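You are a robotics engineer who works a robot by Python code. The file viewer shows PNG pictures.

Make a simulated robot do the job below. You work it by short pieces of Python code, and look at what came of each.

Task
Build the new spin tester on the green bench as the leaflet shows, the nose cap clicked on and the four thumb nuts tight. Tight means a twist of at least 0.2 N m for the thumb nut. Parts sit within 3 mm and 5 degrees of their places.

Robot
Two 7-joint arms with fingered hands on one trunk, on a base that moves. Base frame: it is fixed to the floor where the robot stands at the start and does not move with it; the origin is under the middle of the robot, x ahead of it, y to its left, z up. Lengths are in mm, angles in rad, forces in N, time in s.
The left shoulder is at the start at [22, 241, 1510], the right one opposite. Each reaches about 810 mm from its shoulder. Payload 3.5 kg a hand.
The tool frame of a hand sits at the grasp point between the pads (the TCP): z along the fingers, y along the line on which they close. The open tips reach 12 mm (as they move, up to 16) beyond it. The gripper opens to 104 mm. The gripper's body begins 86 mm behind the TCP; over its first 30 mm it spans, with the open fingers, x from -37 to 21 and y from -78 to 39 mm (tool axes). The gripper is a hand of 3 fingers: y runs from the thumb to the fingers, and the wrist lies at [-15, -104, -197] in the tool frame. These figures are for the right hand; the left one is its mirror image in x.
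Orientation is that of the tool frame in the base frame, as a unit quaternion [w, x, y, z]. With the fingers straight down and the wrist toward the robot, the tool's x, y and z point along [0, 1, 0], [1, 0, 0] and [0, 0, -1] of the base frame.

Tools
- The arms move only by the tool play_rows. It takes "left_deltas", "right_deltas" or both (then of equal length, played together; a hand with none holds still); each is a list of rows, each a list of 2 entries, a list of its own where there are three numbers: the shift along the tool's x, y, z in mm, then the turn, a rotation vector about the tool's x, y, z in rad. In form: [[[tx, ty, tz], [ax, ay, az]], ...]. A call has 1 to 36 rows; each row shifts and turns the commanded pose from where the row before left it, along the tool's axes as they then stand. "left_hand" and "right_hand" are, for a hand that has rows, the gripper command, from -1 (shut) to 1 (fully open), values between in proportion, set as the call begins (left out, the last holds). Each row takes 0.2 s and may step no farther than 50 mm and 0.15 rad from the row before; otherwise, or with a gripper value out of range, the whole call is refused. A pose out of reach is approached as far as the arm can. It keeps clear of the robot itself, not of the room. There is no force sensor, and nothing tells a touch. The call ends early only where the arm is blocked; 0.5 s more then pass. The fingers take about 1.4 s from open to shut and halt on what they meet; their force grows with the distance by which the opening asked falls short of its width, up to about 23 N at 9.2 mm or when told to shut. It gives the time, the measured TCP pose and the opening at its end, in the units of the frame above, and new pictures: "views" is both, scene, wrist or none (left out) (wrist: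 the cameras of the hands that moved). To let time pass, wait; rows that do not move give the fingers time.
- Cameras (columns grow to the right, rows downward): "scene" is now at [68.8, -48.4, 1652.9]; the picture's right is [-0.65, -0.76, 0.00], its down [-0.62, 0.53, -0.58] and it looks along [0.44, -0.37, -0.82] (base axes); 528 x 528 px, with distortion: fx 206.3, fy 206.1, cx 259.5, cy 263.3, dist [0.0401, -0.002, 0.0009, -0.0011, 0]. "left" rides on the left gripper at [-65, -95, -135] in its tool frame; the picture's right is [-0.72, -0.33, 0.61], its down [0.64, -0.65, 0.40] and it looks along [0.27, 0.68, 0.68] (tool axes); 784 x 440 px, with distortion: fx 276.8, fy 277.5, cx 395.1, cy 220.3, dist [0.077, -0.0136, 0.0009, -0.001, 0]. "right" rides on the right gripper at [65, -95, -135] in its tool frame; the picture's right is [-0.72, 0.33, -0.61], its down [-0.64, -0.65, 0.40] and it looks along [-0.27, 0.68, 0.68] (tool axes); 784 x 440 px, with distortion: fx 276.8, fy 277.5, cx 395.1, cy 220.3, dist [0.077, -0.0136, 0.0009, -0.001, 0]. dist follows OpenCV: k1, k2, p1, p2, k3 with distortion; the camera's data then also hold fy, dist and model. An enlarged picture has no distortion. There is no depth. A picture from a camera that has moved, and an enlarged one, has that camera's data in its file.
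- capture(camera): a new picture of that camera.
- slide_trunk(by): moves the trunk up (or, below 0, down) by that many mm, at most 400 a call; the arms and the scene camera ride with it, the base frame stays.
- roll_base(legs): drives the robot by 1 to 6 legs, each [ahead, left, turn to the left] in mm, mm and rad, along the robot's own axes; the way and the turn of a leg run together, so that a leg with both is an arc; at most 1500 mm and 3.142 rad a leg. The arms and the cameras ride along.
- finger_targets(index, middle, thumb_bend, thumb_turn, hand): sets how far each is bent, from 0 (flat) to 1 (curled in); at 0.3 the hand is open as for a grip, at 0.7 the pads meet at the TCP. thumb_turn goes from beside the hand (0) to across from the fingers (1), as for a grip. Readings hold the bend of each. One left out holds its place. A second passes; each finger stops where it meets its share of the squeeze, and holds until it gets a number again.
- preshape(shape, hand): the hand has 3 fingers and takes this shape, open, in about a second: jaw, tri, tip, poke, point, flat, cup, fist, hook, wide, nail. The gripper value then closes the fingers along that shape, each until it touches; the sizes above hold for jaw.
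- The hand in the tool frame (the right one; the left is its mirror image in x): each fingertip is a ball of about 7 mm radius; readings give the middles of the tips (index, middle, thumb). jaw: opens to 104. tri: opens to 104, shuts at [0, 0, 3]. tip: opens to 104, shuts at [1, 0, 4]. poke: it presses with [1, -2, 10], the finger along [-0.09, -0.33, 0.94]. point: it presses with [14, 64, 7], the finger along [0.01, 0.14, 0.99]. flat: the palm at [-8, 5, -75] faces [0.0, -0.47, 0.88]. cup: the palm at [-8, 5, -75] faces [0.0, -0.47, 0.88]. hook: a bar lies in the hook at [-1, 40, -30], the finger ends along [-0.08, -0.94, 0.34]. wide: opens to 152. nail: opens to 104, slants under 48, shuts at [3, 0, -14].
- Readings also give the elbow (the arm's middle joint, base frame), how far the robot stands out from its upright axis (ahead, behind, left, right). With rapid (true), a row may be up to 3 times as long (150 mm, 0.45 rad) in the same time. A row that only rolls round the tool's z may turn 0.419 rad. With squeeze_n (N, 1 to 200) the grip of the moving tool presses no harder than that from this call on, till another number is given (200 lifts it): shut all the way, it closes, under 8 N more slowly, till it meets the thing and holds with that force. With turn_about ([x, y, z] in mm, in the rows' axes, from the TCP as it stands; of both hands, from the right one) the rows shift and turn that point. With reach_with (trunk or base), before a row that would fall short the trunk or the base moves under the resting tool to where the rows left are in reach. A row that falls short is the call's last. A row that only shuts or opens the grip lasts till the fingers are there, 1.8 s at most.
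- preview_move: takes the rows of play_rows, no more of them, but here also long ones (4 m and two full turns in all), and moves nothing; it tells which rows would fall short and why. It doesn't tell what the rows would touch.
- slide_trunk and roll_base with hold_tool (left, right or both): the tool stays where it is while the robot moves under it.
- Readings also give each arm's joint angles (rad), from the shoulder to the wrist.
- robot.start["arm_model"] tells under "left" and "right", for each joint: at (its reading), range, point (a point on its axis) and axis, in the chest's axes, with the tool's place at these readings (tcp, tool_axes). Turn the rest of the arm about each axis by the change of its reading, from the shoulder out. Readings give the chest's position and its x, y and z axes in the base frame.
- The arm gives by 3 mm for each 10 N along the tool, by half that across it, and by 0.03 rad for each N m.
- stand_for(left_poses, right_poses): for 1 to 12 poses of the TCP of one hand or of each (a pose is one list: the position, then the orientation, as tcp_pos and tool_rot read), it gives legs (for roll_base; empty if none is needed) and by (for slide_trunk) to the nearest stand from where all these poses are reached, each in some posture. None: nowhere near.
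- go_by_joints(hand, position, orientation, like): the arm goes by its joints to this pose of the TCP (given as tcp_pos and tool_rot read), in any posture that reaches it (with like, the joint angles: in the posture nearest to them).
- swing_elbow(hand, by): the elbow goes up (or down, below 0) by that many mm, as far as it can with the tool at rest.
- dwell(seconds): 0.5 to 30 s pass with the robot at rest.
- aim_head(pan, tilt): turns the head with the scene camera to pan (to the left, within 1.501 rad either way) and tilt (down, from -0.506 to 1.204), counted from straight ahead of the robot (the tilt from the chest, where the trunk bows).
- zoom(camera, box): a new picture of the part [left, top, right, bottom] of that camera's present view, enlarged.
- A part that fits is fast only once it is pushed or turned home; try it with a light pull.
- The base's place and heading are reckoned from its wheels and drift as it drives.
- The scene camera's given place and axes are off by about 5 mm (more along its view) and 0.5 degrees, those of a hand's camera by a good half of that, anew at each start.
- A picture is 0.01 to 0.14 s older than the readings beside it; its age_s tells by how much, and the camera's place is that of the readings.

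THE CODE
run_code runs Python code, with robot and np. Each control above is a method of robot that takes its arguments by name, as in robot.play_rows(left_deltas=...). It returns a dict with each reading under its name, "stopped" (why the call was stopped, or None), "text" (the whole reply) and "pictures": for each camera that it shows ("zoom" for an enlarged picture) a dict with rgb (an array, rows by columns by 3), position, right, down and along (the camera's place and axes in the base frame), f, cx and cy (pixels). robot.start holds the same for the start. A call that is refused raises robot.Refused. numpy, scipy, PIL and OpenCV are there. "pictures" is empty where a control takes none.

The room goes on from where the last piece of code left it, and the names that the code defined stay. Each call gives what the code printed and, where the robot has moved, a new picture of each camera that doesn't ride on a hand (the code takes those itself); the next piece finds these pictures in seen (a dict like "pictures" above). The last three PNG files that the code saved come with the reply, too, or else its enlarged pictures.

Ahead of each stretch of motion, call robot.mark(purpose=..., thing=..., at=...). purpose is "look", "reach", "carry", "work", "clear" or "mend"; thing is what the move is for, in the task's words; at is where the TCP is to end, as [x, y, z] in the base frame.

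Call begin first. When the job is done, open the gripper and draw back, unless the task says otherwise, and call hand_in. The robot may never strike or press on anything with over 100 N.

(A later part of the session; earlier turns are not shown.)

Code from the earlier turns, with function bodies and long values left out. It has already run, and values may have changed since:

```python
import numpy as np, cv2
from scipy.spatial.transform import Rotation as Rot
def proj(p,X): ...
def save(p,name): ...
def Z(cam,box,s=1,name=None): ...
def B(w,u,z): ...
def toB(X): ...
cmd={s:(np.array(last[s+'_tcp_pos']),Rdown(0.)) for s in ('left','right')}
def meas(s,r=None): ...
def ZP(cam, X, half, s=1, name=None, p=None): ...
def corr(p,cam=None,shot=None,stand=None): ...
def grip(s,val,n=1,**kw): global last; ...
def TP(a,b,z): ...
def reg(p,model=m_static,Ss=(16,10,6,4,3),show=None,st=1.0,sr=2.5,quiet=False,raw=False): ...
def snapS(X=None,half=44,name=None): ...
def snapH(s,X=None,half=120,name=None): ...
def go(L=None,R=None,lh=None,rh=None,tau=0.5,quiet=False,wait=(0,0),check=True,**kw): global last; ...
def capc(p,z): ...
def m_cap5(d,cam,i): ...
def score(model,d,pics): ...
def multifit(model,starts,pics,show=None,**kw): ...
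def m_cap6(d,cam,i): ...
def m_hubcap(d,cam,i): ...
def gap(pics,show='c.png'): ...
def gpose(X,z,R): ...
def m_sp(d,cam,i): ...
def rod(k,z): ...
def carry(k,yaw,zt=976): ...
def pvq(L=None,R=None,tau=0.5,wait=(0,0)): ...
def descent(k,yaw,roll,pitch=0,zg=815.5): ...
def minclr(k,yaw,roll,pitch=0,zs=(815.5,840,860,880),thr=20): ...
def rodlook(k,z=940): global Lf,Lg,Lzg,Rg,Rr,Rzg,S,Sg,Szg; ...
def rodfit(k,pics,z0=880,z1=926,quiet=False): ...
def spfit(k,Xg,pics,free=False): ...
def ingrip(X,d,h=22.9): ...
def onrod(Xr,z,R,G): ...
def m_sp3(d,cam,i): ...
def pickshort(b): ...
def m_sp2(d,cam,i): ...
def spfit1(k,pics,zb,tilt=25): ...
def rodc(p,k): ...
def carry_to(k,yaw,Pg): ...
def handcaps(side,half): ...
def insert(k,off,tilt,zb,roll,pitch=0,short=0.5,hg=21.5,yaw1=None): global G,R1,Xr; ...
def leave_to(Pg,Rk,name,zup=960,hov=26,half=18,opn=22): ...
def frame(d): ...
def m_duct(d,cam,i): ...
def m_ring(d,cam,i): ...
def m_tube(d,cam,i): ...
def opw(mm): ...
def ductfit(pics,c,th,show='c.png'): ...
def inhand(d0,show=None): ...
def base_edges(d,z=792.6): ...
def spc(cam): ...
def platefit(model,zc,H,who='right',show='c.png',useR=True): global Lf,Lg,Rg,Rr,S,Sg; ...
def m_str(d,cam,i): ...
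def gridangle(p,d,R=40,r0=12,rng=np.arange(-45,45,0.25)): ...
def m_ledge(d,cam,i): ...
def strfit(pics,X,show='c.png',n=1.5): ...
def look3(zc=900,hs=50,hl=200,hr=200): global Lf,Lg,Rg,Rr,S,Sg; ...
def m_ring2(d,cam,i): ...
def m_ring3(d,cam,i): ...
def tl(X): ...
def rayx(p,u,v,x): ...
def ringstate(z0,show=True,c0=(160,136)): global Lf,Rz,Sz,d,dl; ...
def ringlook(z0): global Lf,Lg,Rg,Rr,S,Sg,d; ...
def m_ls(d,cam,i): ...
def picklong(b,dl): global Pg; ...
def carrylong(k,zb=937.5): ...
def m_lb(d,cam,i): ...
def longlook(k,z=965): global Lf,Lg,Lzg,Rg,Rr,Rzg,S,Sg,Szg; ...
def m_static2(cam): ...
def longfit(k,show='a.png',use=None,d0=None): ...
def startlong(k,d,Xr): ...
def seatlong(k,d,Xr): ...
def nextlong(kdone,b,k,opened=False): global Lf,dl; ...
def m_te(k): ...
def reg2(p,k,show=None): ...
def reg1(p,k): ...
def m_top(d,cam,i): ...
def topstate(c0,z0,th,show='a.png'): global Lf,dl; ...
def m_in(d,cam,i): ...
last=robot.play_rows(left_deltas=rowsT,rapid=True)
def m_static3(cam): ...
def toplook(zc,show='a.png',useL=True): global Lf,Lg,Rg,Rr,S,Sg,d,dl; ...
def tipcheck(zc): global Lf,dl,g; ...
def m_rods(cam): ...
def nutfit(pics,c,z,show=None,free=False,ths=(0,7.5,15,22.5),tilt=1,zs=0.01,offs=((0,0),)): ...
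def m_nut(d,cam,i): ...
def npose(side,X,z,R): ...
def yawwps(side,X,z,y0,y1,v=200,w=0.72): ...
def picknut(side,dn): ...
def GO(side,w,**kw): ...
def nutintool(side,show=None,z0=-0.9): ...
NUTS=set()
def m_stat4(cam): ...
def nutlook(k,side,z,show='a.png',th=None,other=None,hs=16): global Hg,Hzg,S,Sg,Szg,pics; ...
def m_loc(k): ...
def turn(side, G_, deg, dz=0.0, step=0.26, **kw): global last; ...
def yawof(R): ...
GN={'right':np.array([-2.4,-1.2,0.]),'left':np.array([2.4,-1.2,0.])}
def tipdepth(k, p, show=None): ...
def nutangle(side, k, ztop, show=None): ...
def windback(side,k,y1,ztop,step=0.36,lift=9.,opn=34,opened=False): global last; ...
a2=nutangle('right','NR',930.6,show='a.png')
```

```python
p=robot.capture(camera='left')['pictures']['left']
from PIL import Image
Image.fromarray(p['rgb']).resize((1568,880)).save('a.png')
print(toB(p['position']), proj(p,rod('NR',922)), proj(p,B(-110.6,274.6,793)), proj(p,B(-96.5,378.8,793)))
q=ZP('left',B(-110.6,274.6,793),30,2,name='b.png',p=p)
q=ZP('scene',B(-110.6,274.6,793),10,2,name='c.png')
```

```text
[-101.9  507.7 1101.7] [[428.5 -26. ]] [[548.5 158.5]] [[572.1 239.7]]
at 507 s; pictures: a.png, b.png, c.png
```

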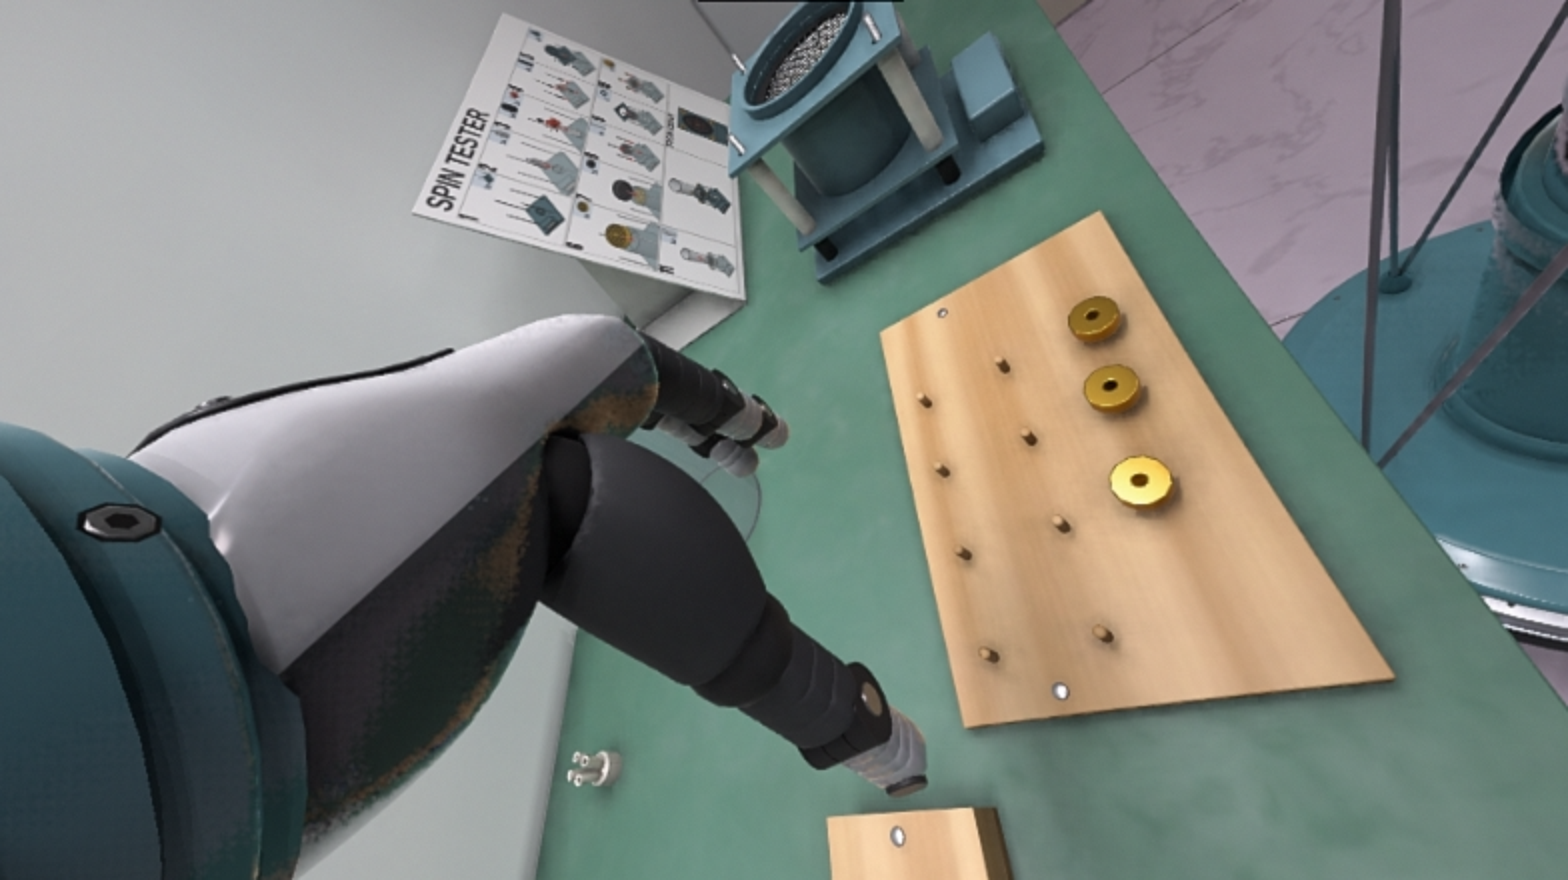

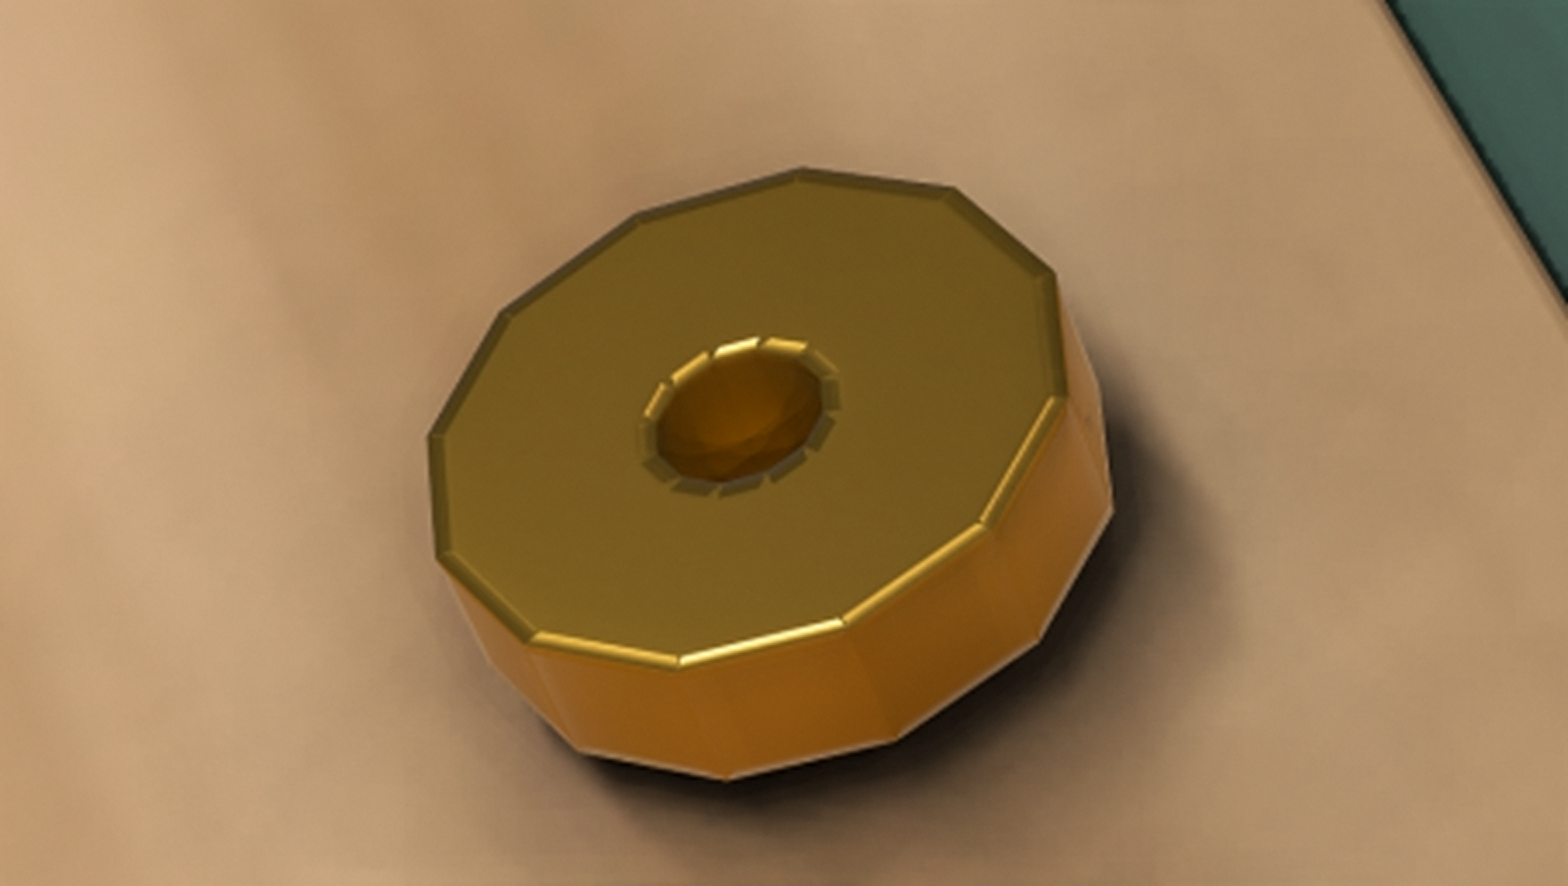

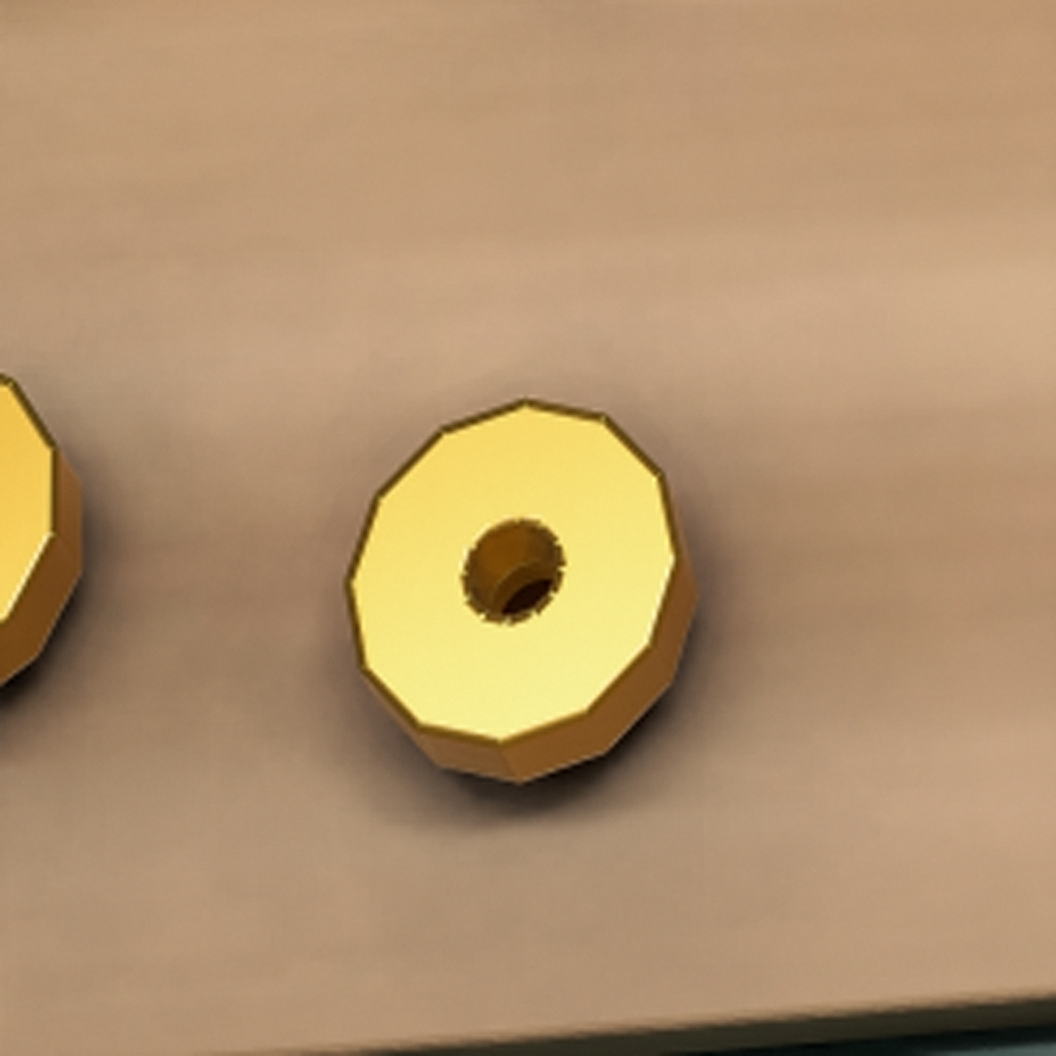

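```python
turn('right',GN['right'],75,dz=0.0)
a2=nutangle('right','NR',930.3,show='a.png')
```

```text
yaw -45 err [0.3 1.2 4. ] rot [ 2. -1.  1.] tips [[6.9, 12.2, 3.2], [-11.4, 14.8, 3.9], [-3.0, -18.1, 2.6]] t 509.2
nut angle 3.8 (score 0.38), to hand 18.8, tip depth 0.48 (score 0.42), seen offset -1.2 -1.8
at 509 s; pictures: scene, a.png
```

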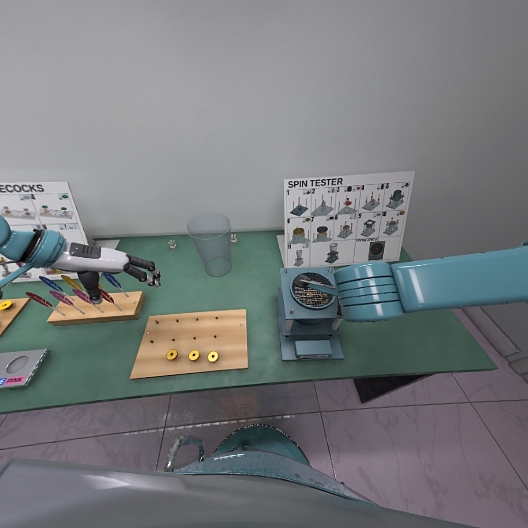

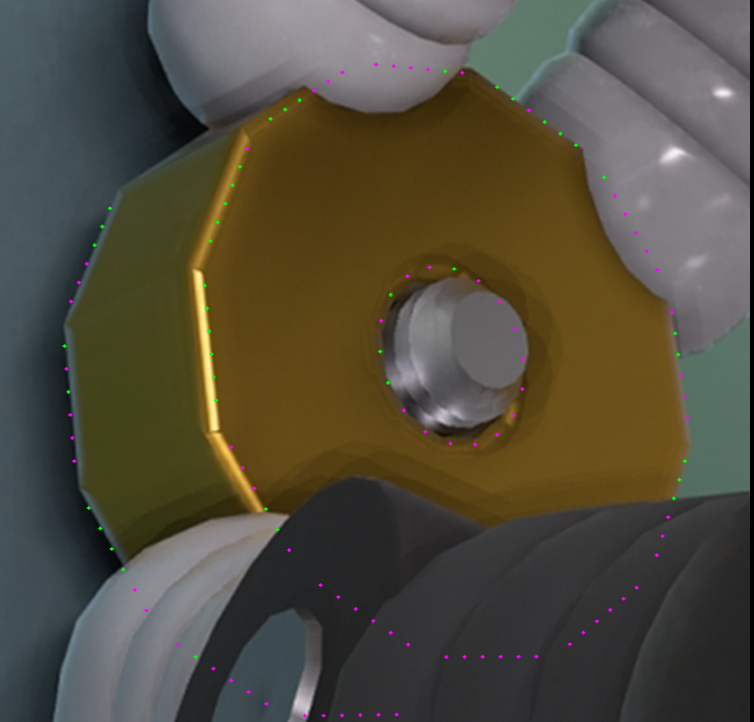

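```python
print(cmd['right'][0],meas('right')[0])
dn,p=nutintool('right',show='a.png',z0=2.0)
print(dn)
q=ZP('right',rod('NR',922),90,2,name='b.png')
S=snapS(TP(0,0,910),56); Sg=reg(S,model=m_stat4)
```

```text
[ 407.3 -709.5  929.5] [ 407.6 -708.3  933.5]
0.45 {'w': -72.0, 'u': -45.5, 'z': 927.1, 'th': 3.0, 'tw': 18.7, 'tu': 34.4}
0.419 {'w': -72.5, 'u': -43.7, 'z': 929.4, 'th': 33.8, 'tw': 36.8, 'tu': 26.7}
0.416 {'w': -73.3, 'u': -39.8, 'z': 933.9, 'th': 3.2, 'tw': 10.5, 'tu': -37.8}
nut in tool [-6.5  2.6  6.4] [ 0. -0. -1.] angle 3.0
{'w': np.float64(-71.95316318398618), 'u': np.float64(-45.53899873034554), 'z': np.float64(927.0635366660538), 'th': np.float64(3.0408515535679705), 'tw': np.float64(18.663921374268643), 'tu': np.float64(34.35081668048192)}
{'x': (0.56, 0.38), 'y': (0.8, 0.44), 'z': (0.59, 0.46), 'a': (-1.46, 1.02), 'b': (1.97, 0.92), 'c': (0.47, 0.48)} inl 239 / 284
at 509 s; pictures: a.png, b.png
```

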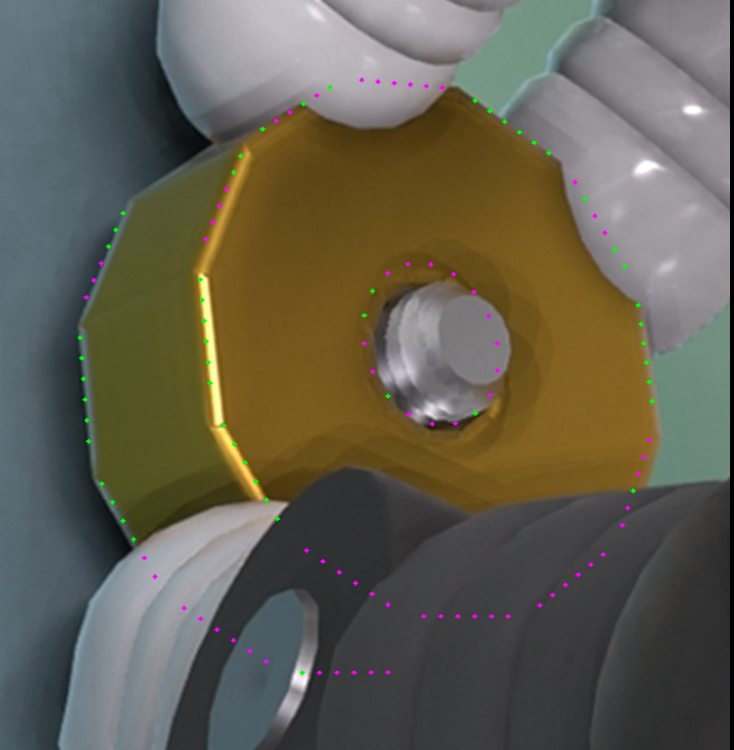

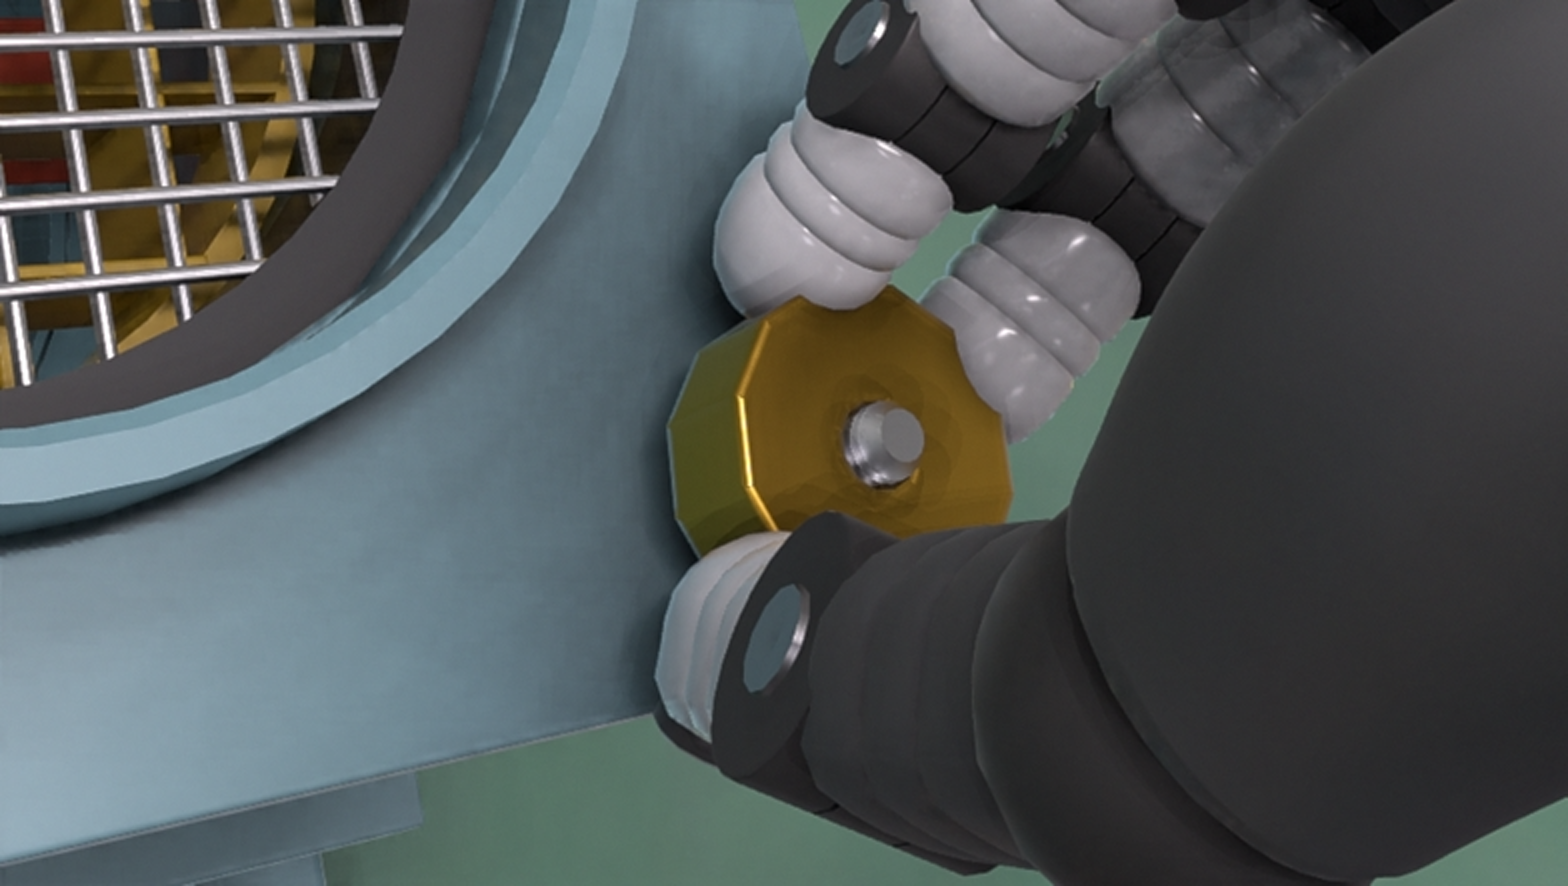

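```python
NUTS.add('NR')
H=snapH('right',rod('NR',920),200); Hg=reg(H,model=m_stat4,Ss=(24,16,10,6,4,3),show='a.png')
Hc=corr(H)
Pm,Rm=meas('right')
def camR(p): return np.array([p['right'],p['down'],p['along']]).T
Tc=camR(Hc).T@(Pm-np.array(Hc['position'])); Preg=np.array(Hg['position'])+camR(Hg)@Tc
print('TCP measured',toB(Pm),'TCP by the plate',toB(Preg),'rod',toB(rod('NR',0)))
```

```text
{'x': (1.31, 0.31), 'y': (1.45, 0.2), 'z': (1.12, 0.34), 'a': (1.6, 1.58), 'b': (0.38, 1.9), 'c': (2.16, 1.09)} inl 70 / 264
TCP measured [-69.2 -39.2 933.5] TCP by the plate [-68.2 -37.2 934.4] rod [-71.7 -41.3   0. ]
at 509 s; pictures: a.png
```

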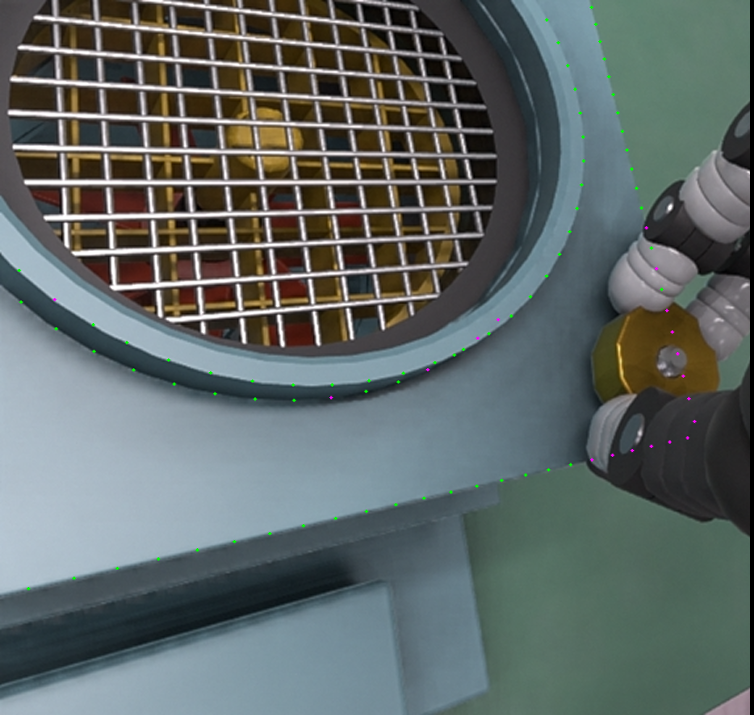

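```python
def tcpreg(side,k):
    H=snapH(side,rod(k,920),200); Hg=reg(H,model=m_stat4,Ss=(24,16,10,6,4,3),quiet=True); Hc=corr(H); Pm,Rm=meas(side)
    f=lambda p: np.array([p['right'],p['down'],p['along']]).T
    Tc=f(Hc).T@(Pm-np.array(Hc['position'])); Preg=np.array(Hg['position'])+f(Hg)@Tc
    print('cmd z %.1f, measured z %.1f, by the plate z %.1f; grip point off the rod'%(cmd[side][0][2],Pm[2],Preg[2]),(toB(Preg+Rm@GN[side])-toB(rod(k,0)))[:2].round(1)); return Preg
windback('right','NR',105,928.5,lift=10)
tcpreg('right','NR')
a0=nutangle('right','NR',930.2,show='a.png')
q=ZP('scene',rod('NR',922),14,2,name='b.png')
q=ZP('right',rod('NR',922),90,2,name='c.png')
```

```text
right width 34.4 tips [[6.8, 24.1, 4.3], [-11.6, 24.3, 3.9], [0.1, -26.6, 3.4]] bend [0.57, 0.57, 0.57, 1.0] t 510.5 None
back at yaw 105 err [-0.3  0.6  4. ] t 513.4
cmd z 927.0, measured z 931.0, by the plate z 930.2; grip point off the rod [-2.9  0.5]
Traceback (most recent call last):
  File "code266", line 8, in <module>
    a0=nutangle('right','NR',930.2,show='a.png')
  File "code238", line 26, in nutangle
    if show: fit(m,d,[p],Ss=(3,),quiet=True,show=show)
             ~~~^^^^^^^^^^^^^^^^^^^^^^^^^^^^^^^^^^^^^^
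  File "code25", line 55, in fit
    H_=max(i.shape[0] for i in ims); save(np.hstack([np.pad(i,((0,H_-i.shape[0]),(0,4),(0,0))) for i in ims]),show)
ValueError: max() iterable argument is empty
at 513 s; pictures: scene, 1870_zoom.png, 1872_zoom.png
```

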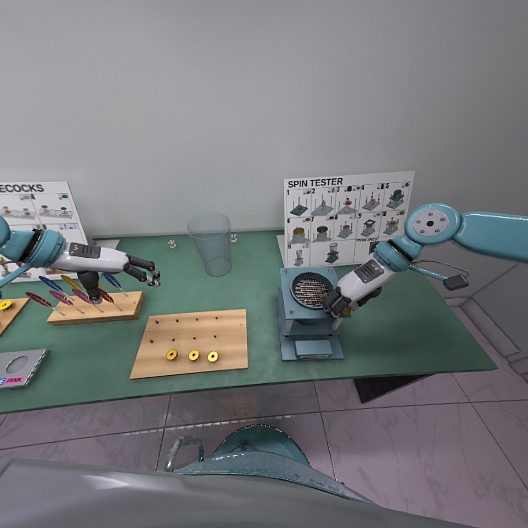

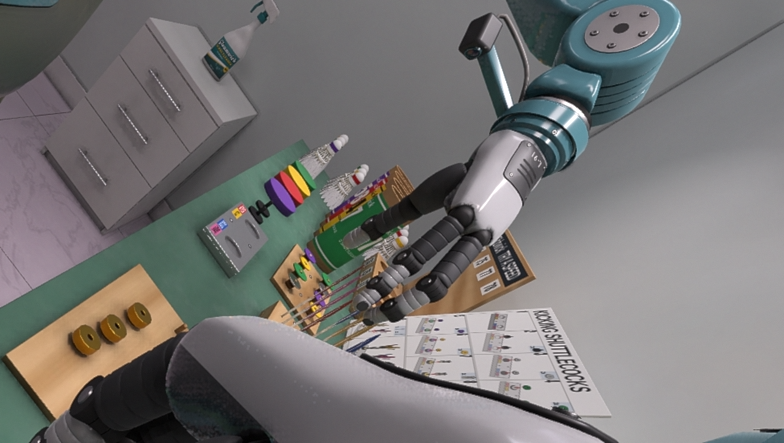

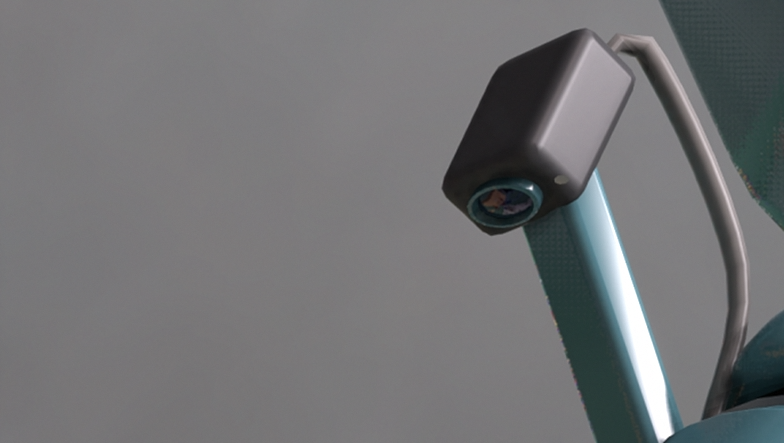

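```python
def camR(p): return np.array([p['right'],p['down'],p['along']])
tcpreg('right','NR')
a0=nutangle('right','NR',930.2,show='a.png')
q=ZP('scene',rod('NR',922),14,2,name='b.png')
q=ZP('right',rod('NR',922),90,2,name='c.png')
```

```text
cmd z 927.0, measured z 931.0, by the plate z 933.1; grip point off the rod [1.1 0.5]
nut angle 5.0 (score 0.52), to hand 20.2, tip depth -1.54 (score 0.67), seen offset -1.6 -0.8
at 513 s; pictures: a.png, b.png, c.png
```

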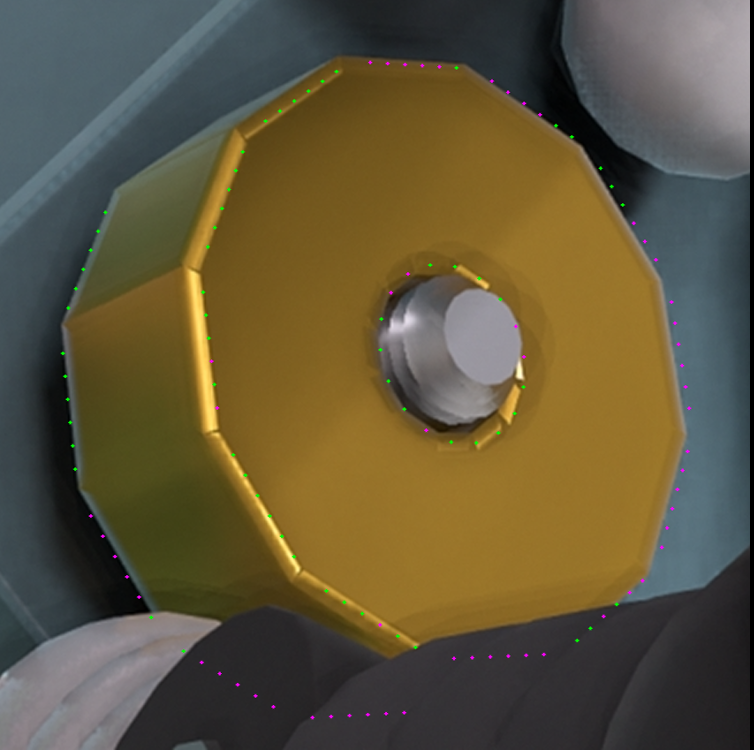

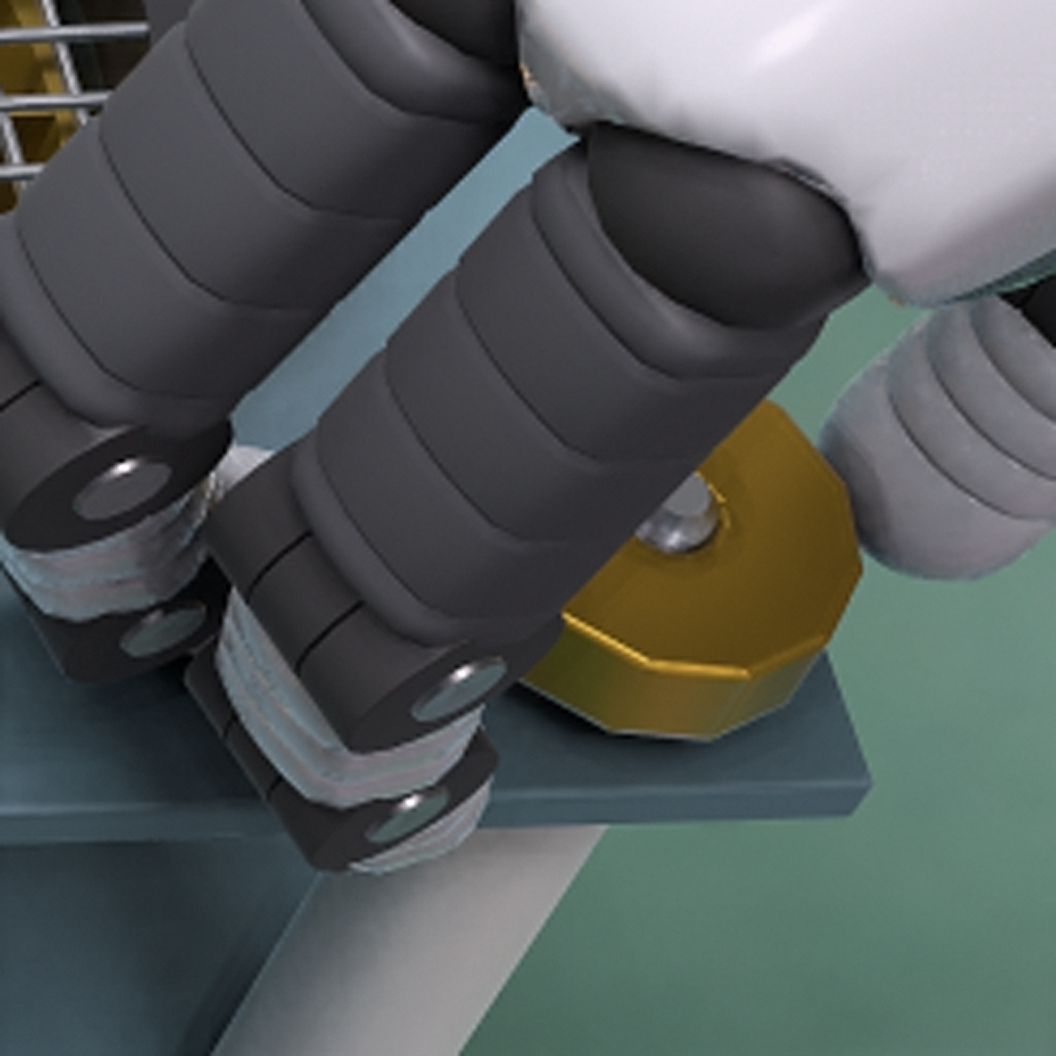

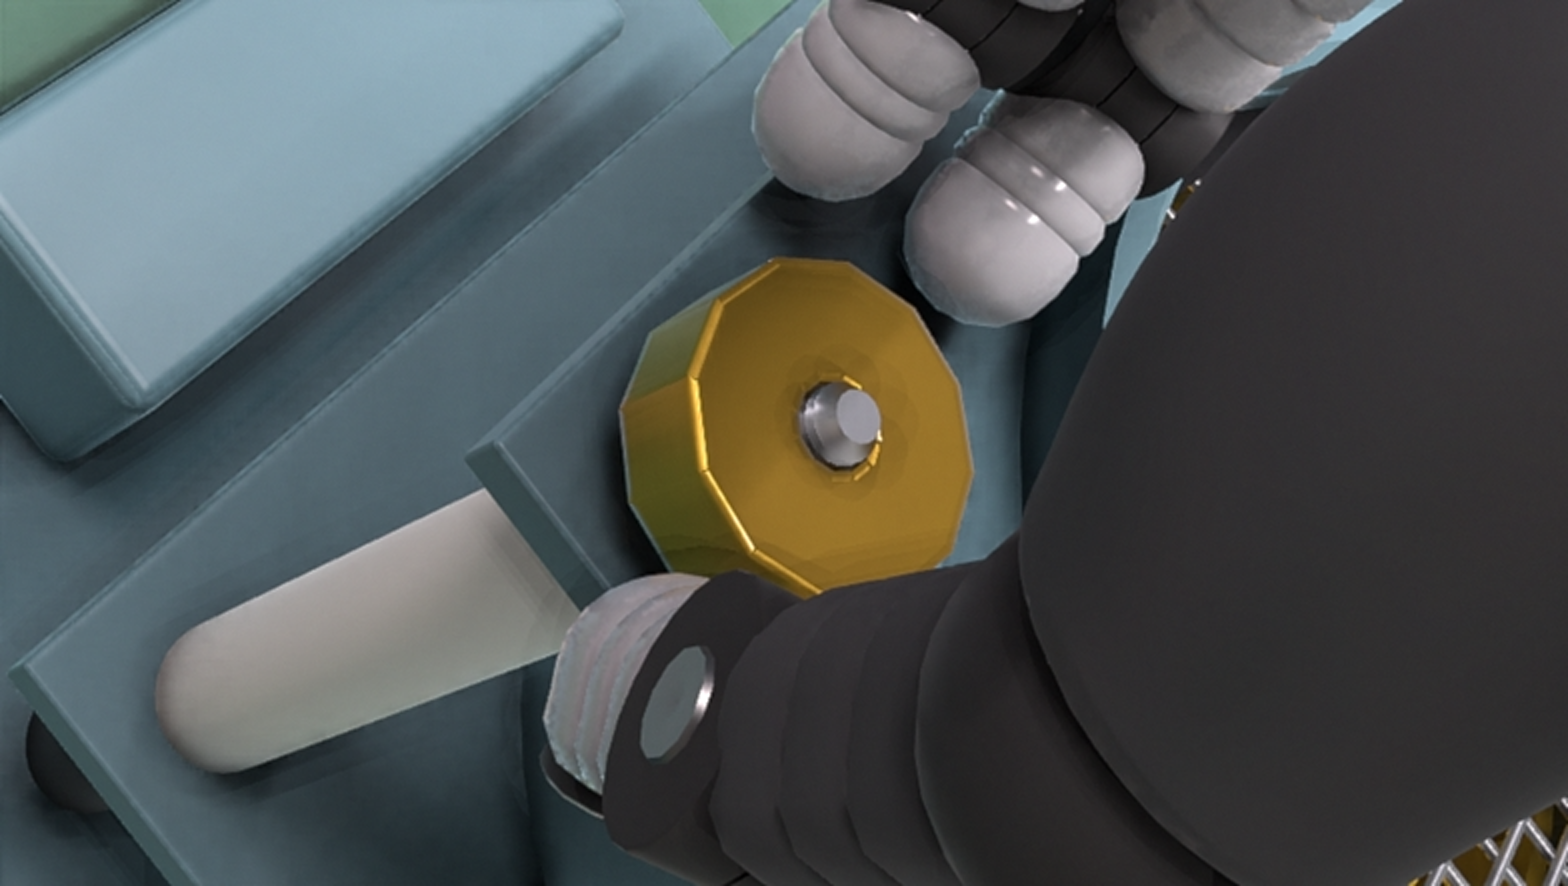

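```python
P,R=cmd['right']
go(None,[(P+[0,0,-2.5],R,20)],tau=0.2,quiet=True)
tcpreg('right','NR'); print(last['right_fingertips'])
q=ZP('right',rod('NR',922),90,2,name='c.png')
```

```text
2 rows: ['every row is in reach']
cmd z 924.5, measured z 929.4, by the plate z 930.0; grip point off the rod [-0.6  0. ]
[[5.9, 22.9, 4.6], [-11.6, 24.3, 3.9], [0.2, -24.6, 2.5]]
at 514 s; pictures: scene, c.png
```

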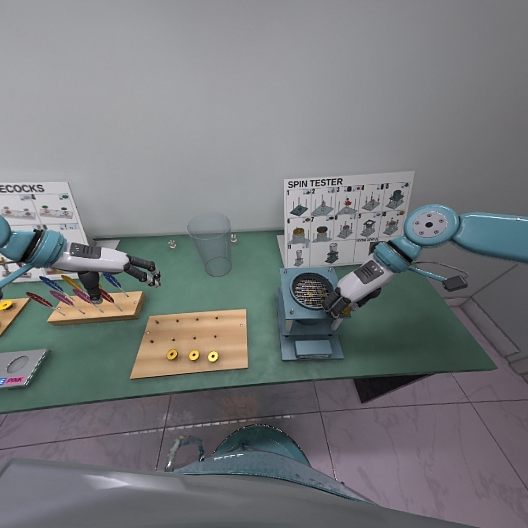

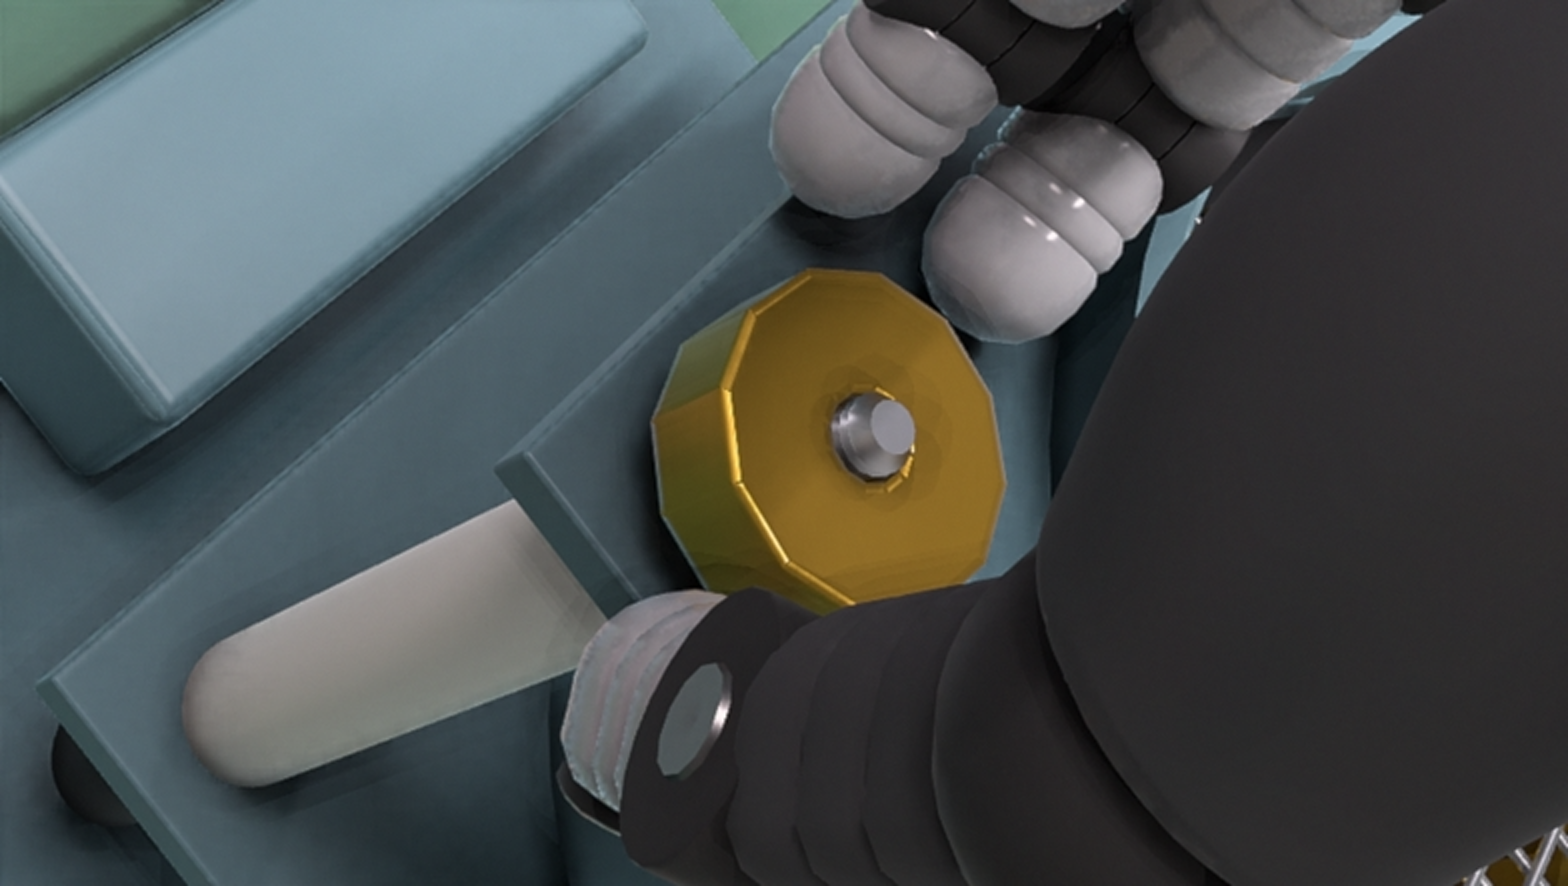

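```python
grip('right',-1,1,squeeze_n=20)
a1=nutangle('right','NR',930.2)
turn('right',GN['right'],20,dz=0.0)
a2=nutangle('right','NR',930.2,show='a.png')
```

```text
right width 13.5 tips [[5.9, 11.3, 5.1], [-11.4, 12.0, 4.0], [-0.1, -22.2, 3.2]] bend [0.65, 0.66, 0.6, 1.0] t 515.9 None
nut angle 4.3 (score 0.47), to hand 19.6, tip depth 2.24 (score 0.49), seen offset -0.3 -0.4
yaw 85 err [-2.8  1.8  6.1] rot [3. 4. 8.] tips [[8.1, 8.8, 3.6], [-11.9, 12.7, 4.1], [-5.7, -19.8, 3.1]] t 516.9
nut angle 0.8 (score 0.42), to hand 5.3, tip depth -2.34 (score 0.71), seen offset -0.5 -0.5
at 517 s; pictures: scene, a.png
```

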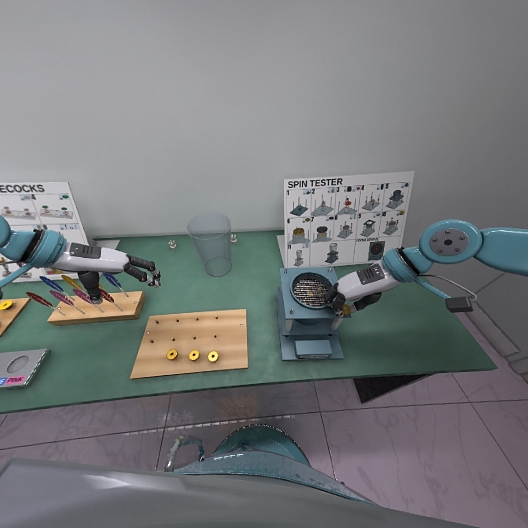

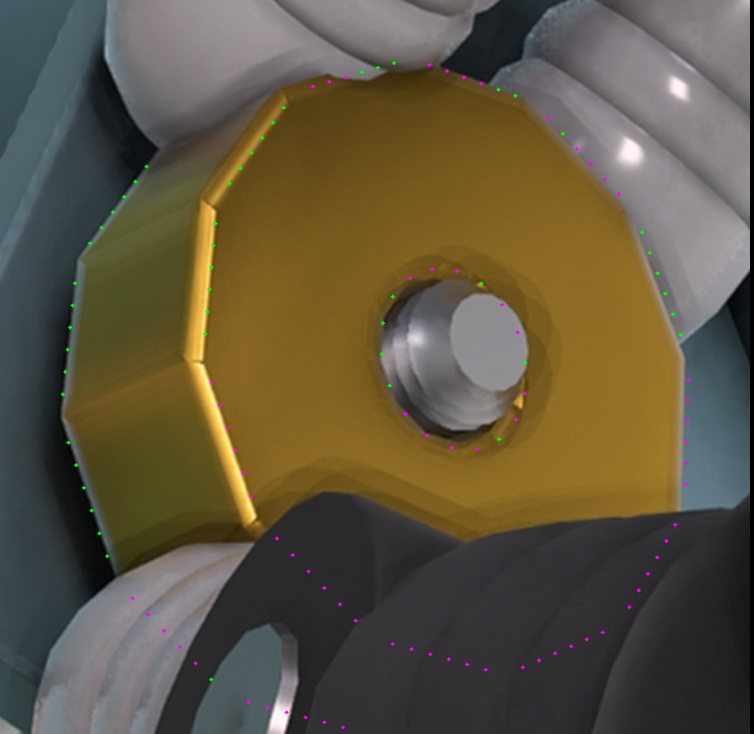

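```python
turn('right',GN['right'],15,dz=0.0)
a2=nutangle('right','NR',930.2,show='a.png')
S=snapS(TP(0,0,910),56); Sg=reg(S,model=m_stat4)
print(last['right_bend'],last['right_width'])
```

```text
yaw 70 err [-3.3  4.6  5.6] rot [6. 0. 8.] tips [[5.7, 6.7, 4.2], [-11.3, 11.9, 4.0], [5.4, -17.6, 2.1]] t 518.3
nut angle 24.0 (score 0.25), to hand 13.6, tip depth 1.09 (score 0.19), seen offset 0.9 -0.4
{'x': (0.72, 0.38), 'y': (0.66, 0.44), 'z': (1.04, 0.49), 'a': (-0.18, 1.03), 'b': (2.08, 0.9), 'c': (-0.42, 0.51)} inl 233 / 264
[0.7, 0.66, 0.61, 0.98] 11.5
at 518 s; pictures: scene, a.png
```

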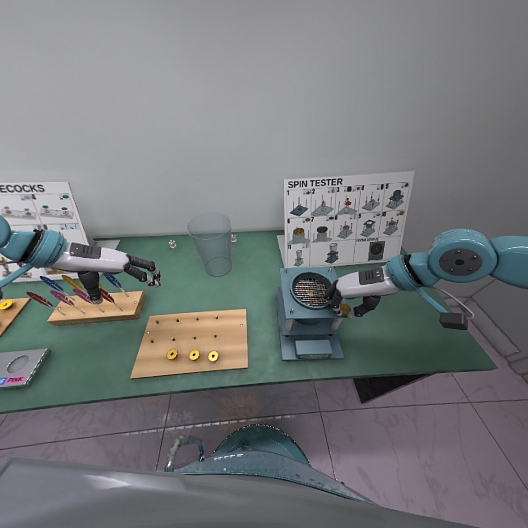

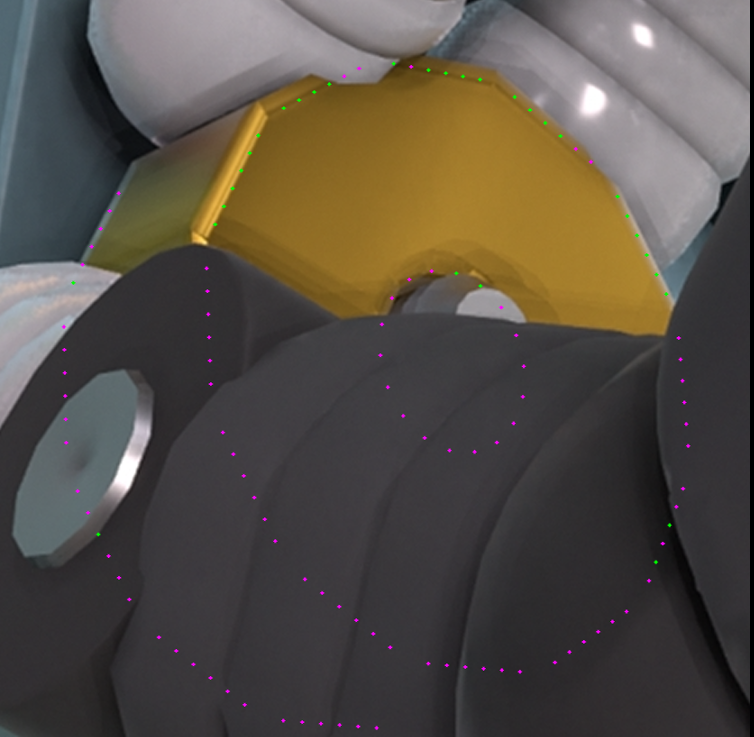

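```python
import cv2
def loadshot(side):
    p=robot.capture(camera=side); q=p['pictures'][side]; q['cam']=side
    z=Z(side,[0,0,784,440],1); z['cam']=side
    return dict(p=z,pose=meas(side))
L0=loadshot('right')
Hl=snapH('right',rod('NR',920),200)
grip('right',opw(34),1,squeeze_n=20)
L1=loadshot('right')
Hu=snapH('right',rod('NR',920),200)
for L in (L0,L1):
    Pm_,Rm_=L['pose']; print((Pm_-cmd['right'][0]).round(1),(1000*Rot.from_matrix(Rm_@cmd['right'][1].T).as_rotvec()).round(1))
a2=nutangle('right','NR',930.2,show='a.png')
save(np.vstack([L0['p']['rgb'],L1['p']['rgb']]),'b.png')
```

```text
right width 35.2 tips [[5.4, 25.1, 3.4], [-11.1, 21.8, 2.3], [0.3, -25.1, 3.5]] bend [0.56, 0.6, 0.56, 1.0] t 519.8 None
[-3.3  4.6  5.6] [6.3 0.  7.8]
[-1.4  2.   7. ] [ 5.7 -1.9  1.5]
nut angle 23.6 (score 0.48), to hand 13.5, tip depth 1.42 (score 0.42), seen offset 0.6 1.1
at 520 s; pictures: scene, a.png, b.png
```

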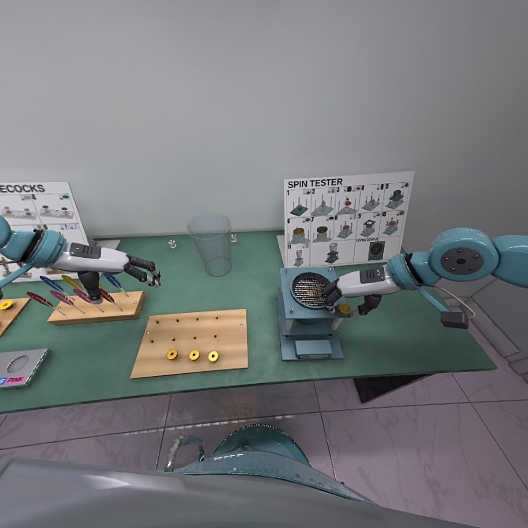

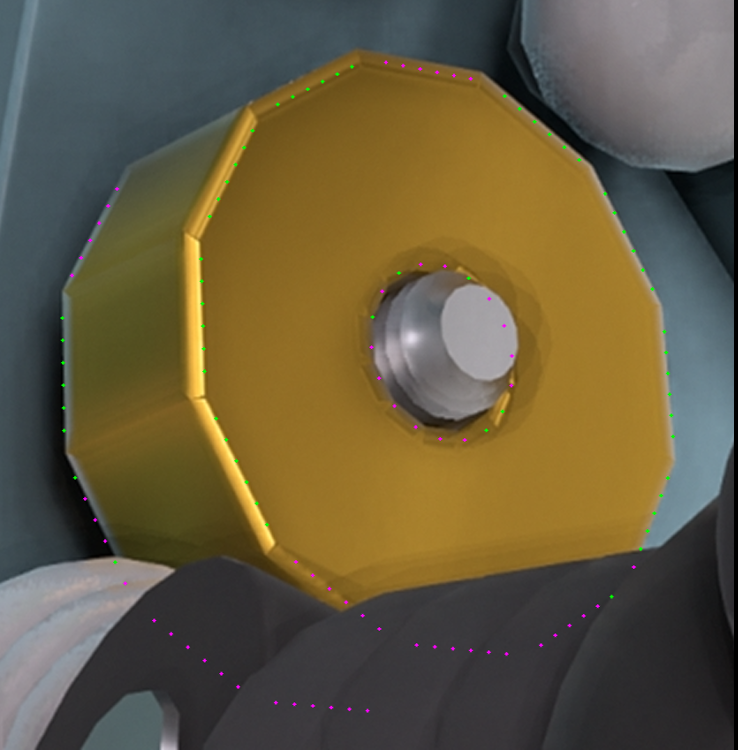

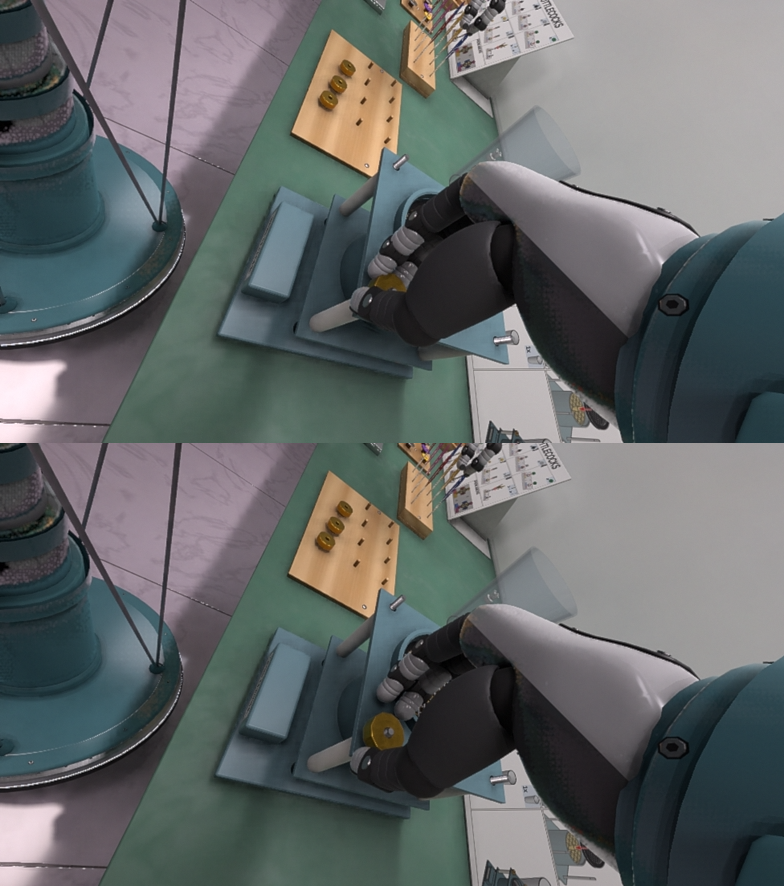

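```python
windback('right','NR',140,935.0,lift=12,opened=True)
tcpreg('right','NR'); print(last['right_fingertips'])
Pm_,Rm_=meas('right'); print((1000*Rot.from_matrix(Rm_@cmd['right'][1].T).as_rotvec()).round(1))
a0=nutangle('right','NR',930.2)
```

```text
back at yaw 140 err [-0.9 -0.3  4.6] t 521.9
cmd z 933.5, measured z 938.1, by the plate z 939.5; grip point off the rod [-1.  -0.7]
[[5.9, 23.6, 4.8], [-10.7, 24.0, 3.8], [0.3, -25.1, 3.5]]
[ 3.2  3.1 -6. ]
nut angle 24.0 (score 0.50), to hand 4.4, tip depth 2.72 (score 0.41), seen offset 0.6 -0.1
at 522 s; pictures: scene, 1919_zoom.png, 1921_zoom.png
```

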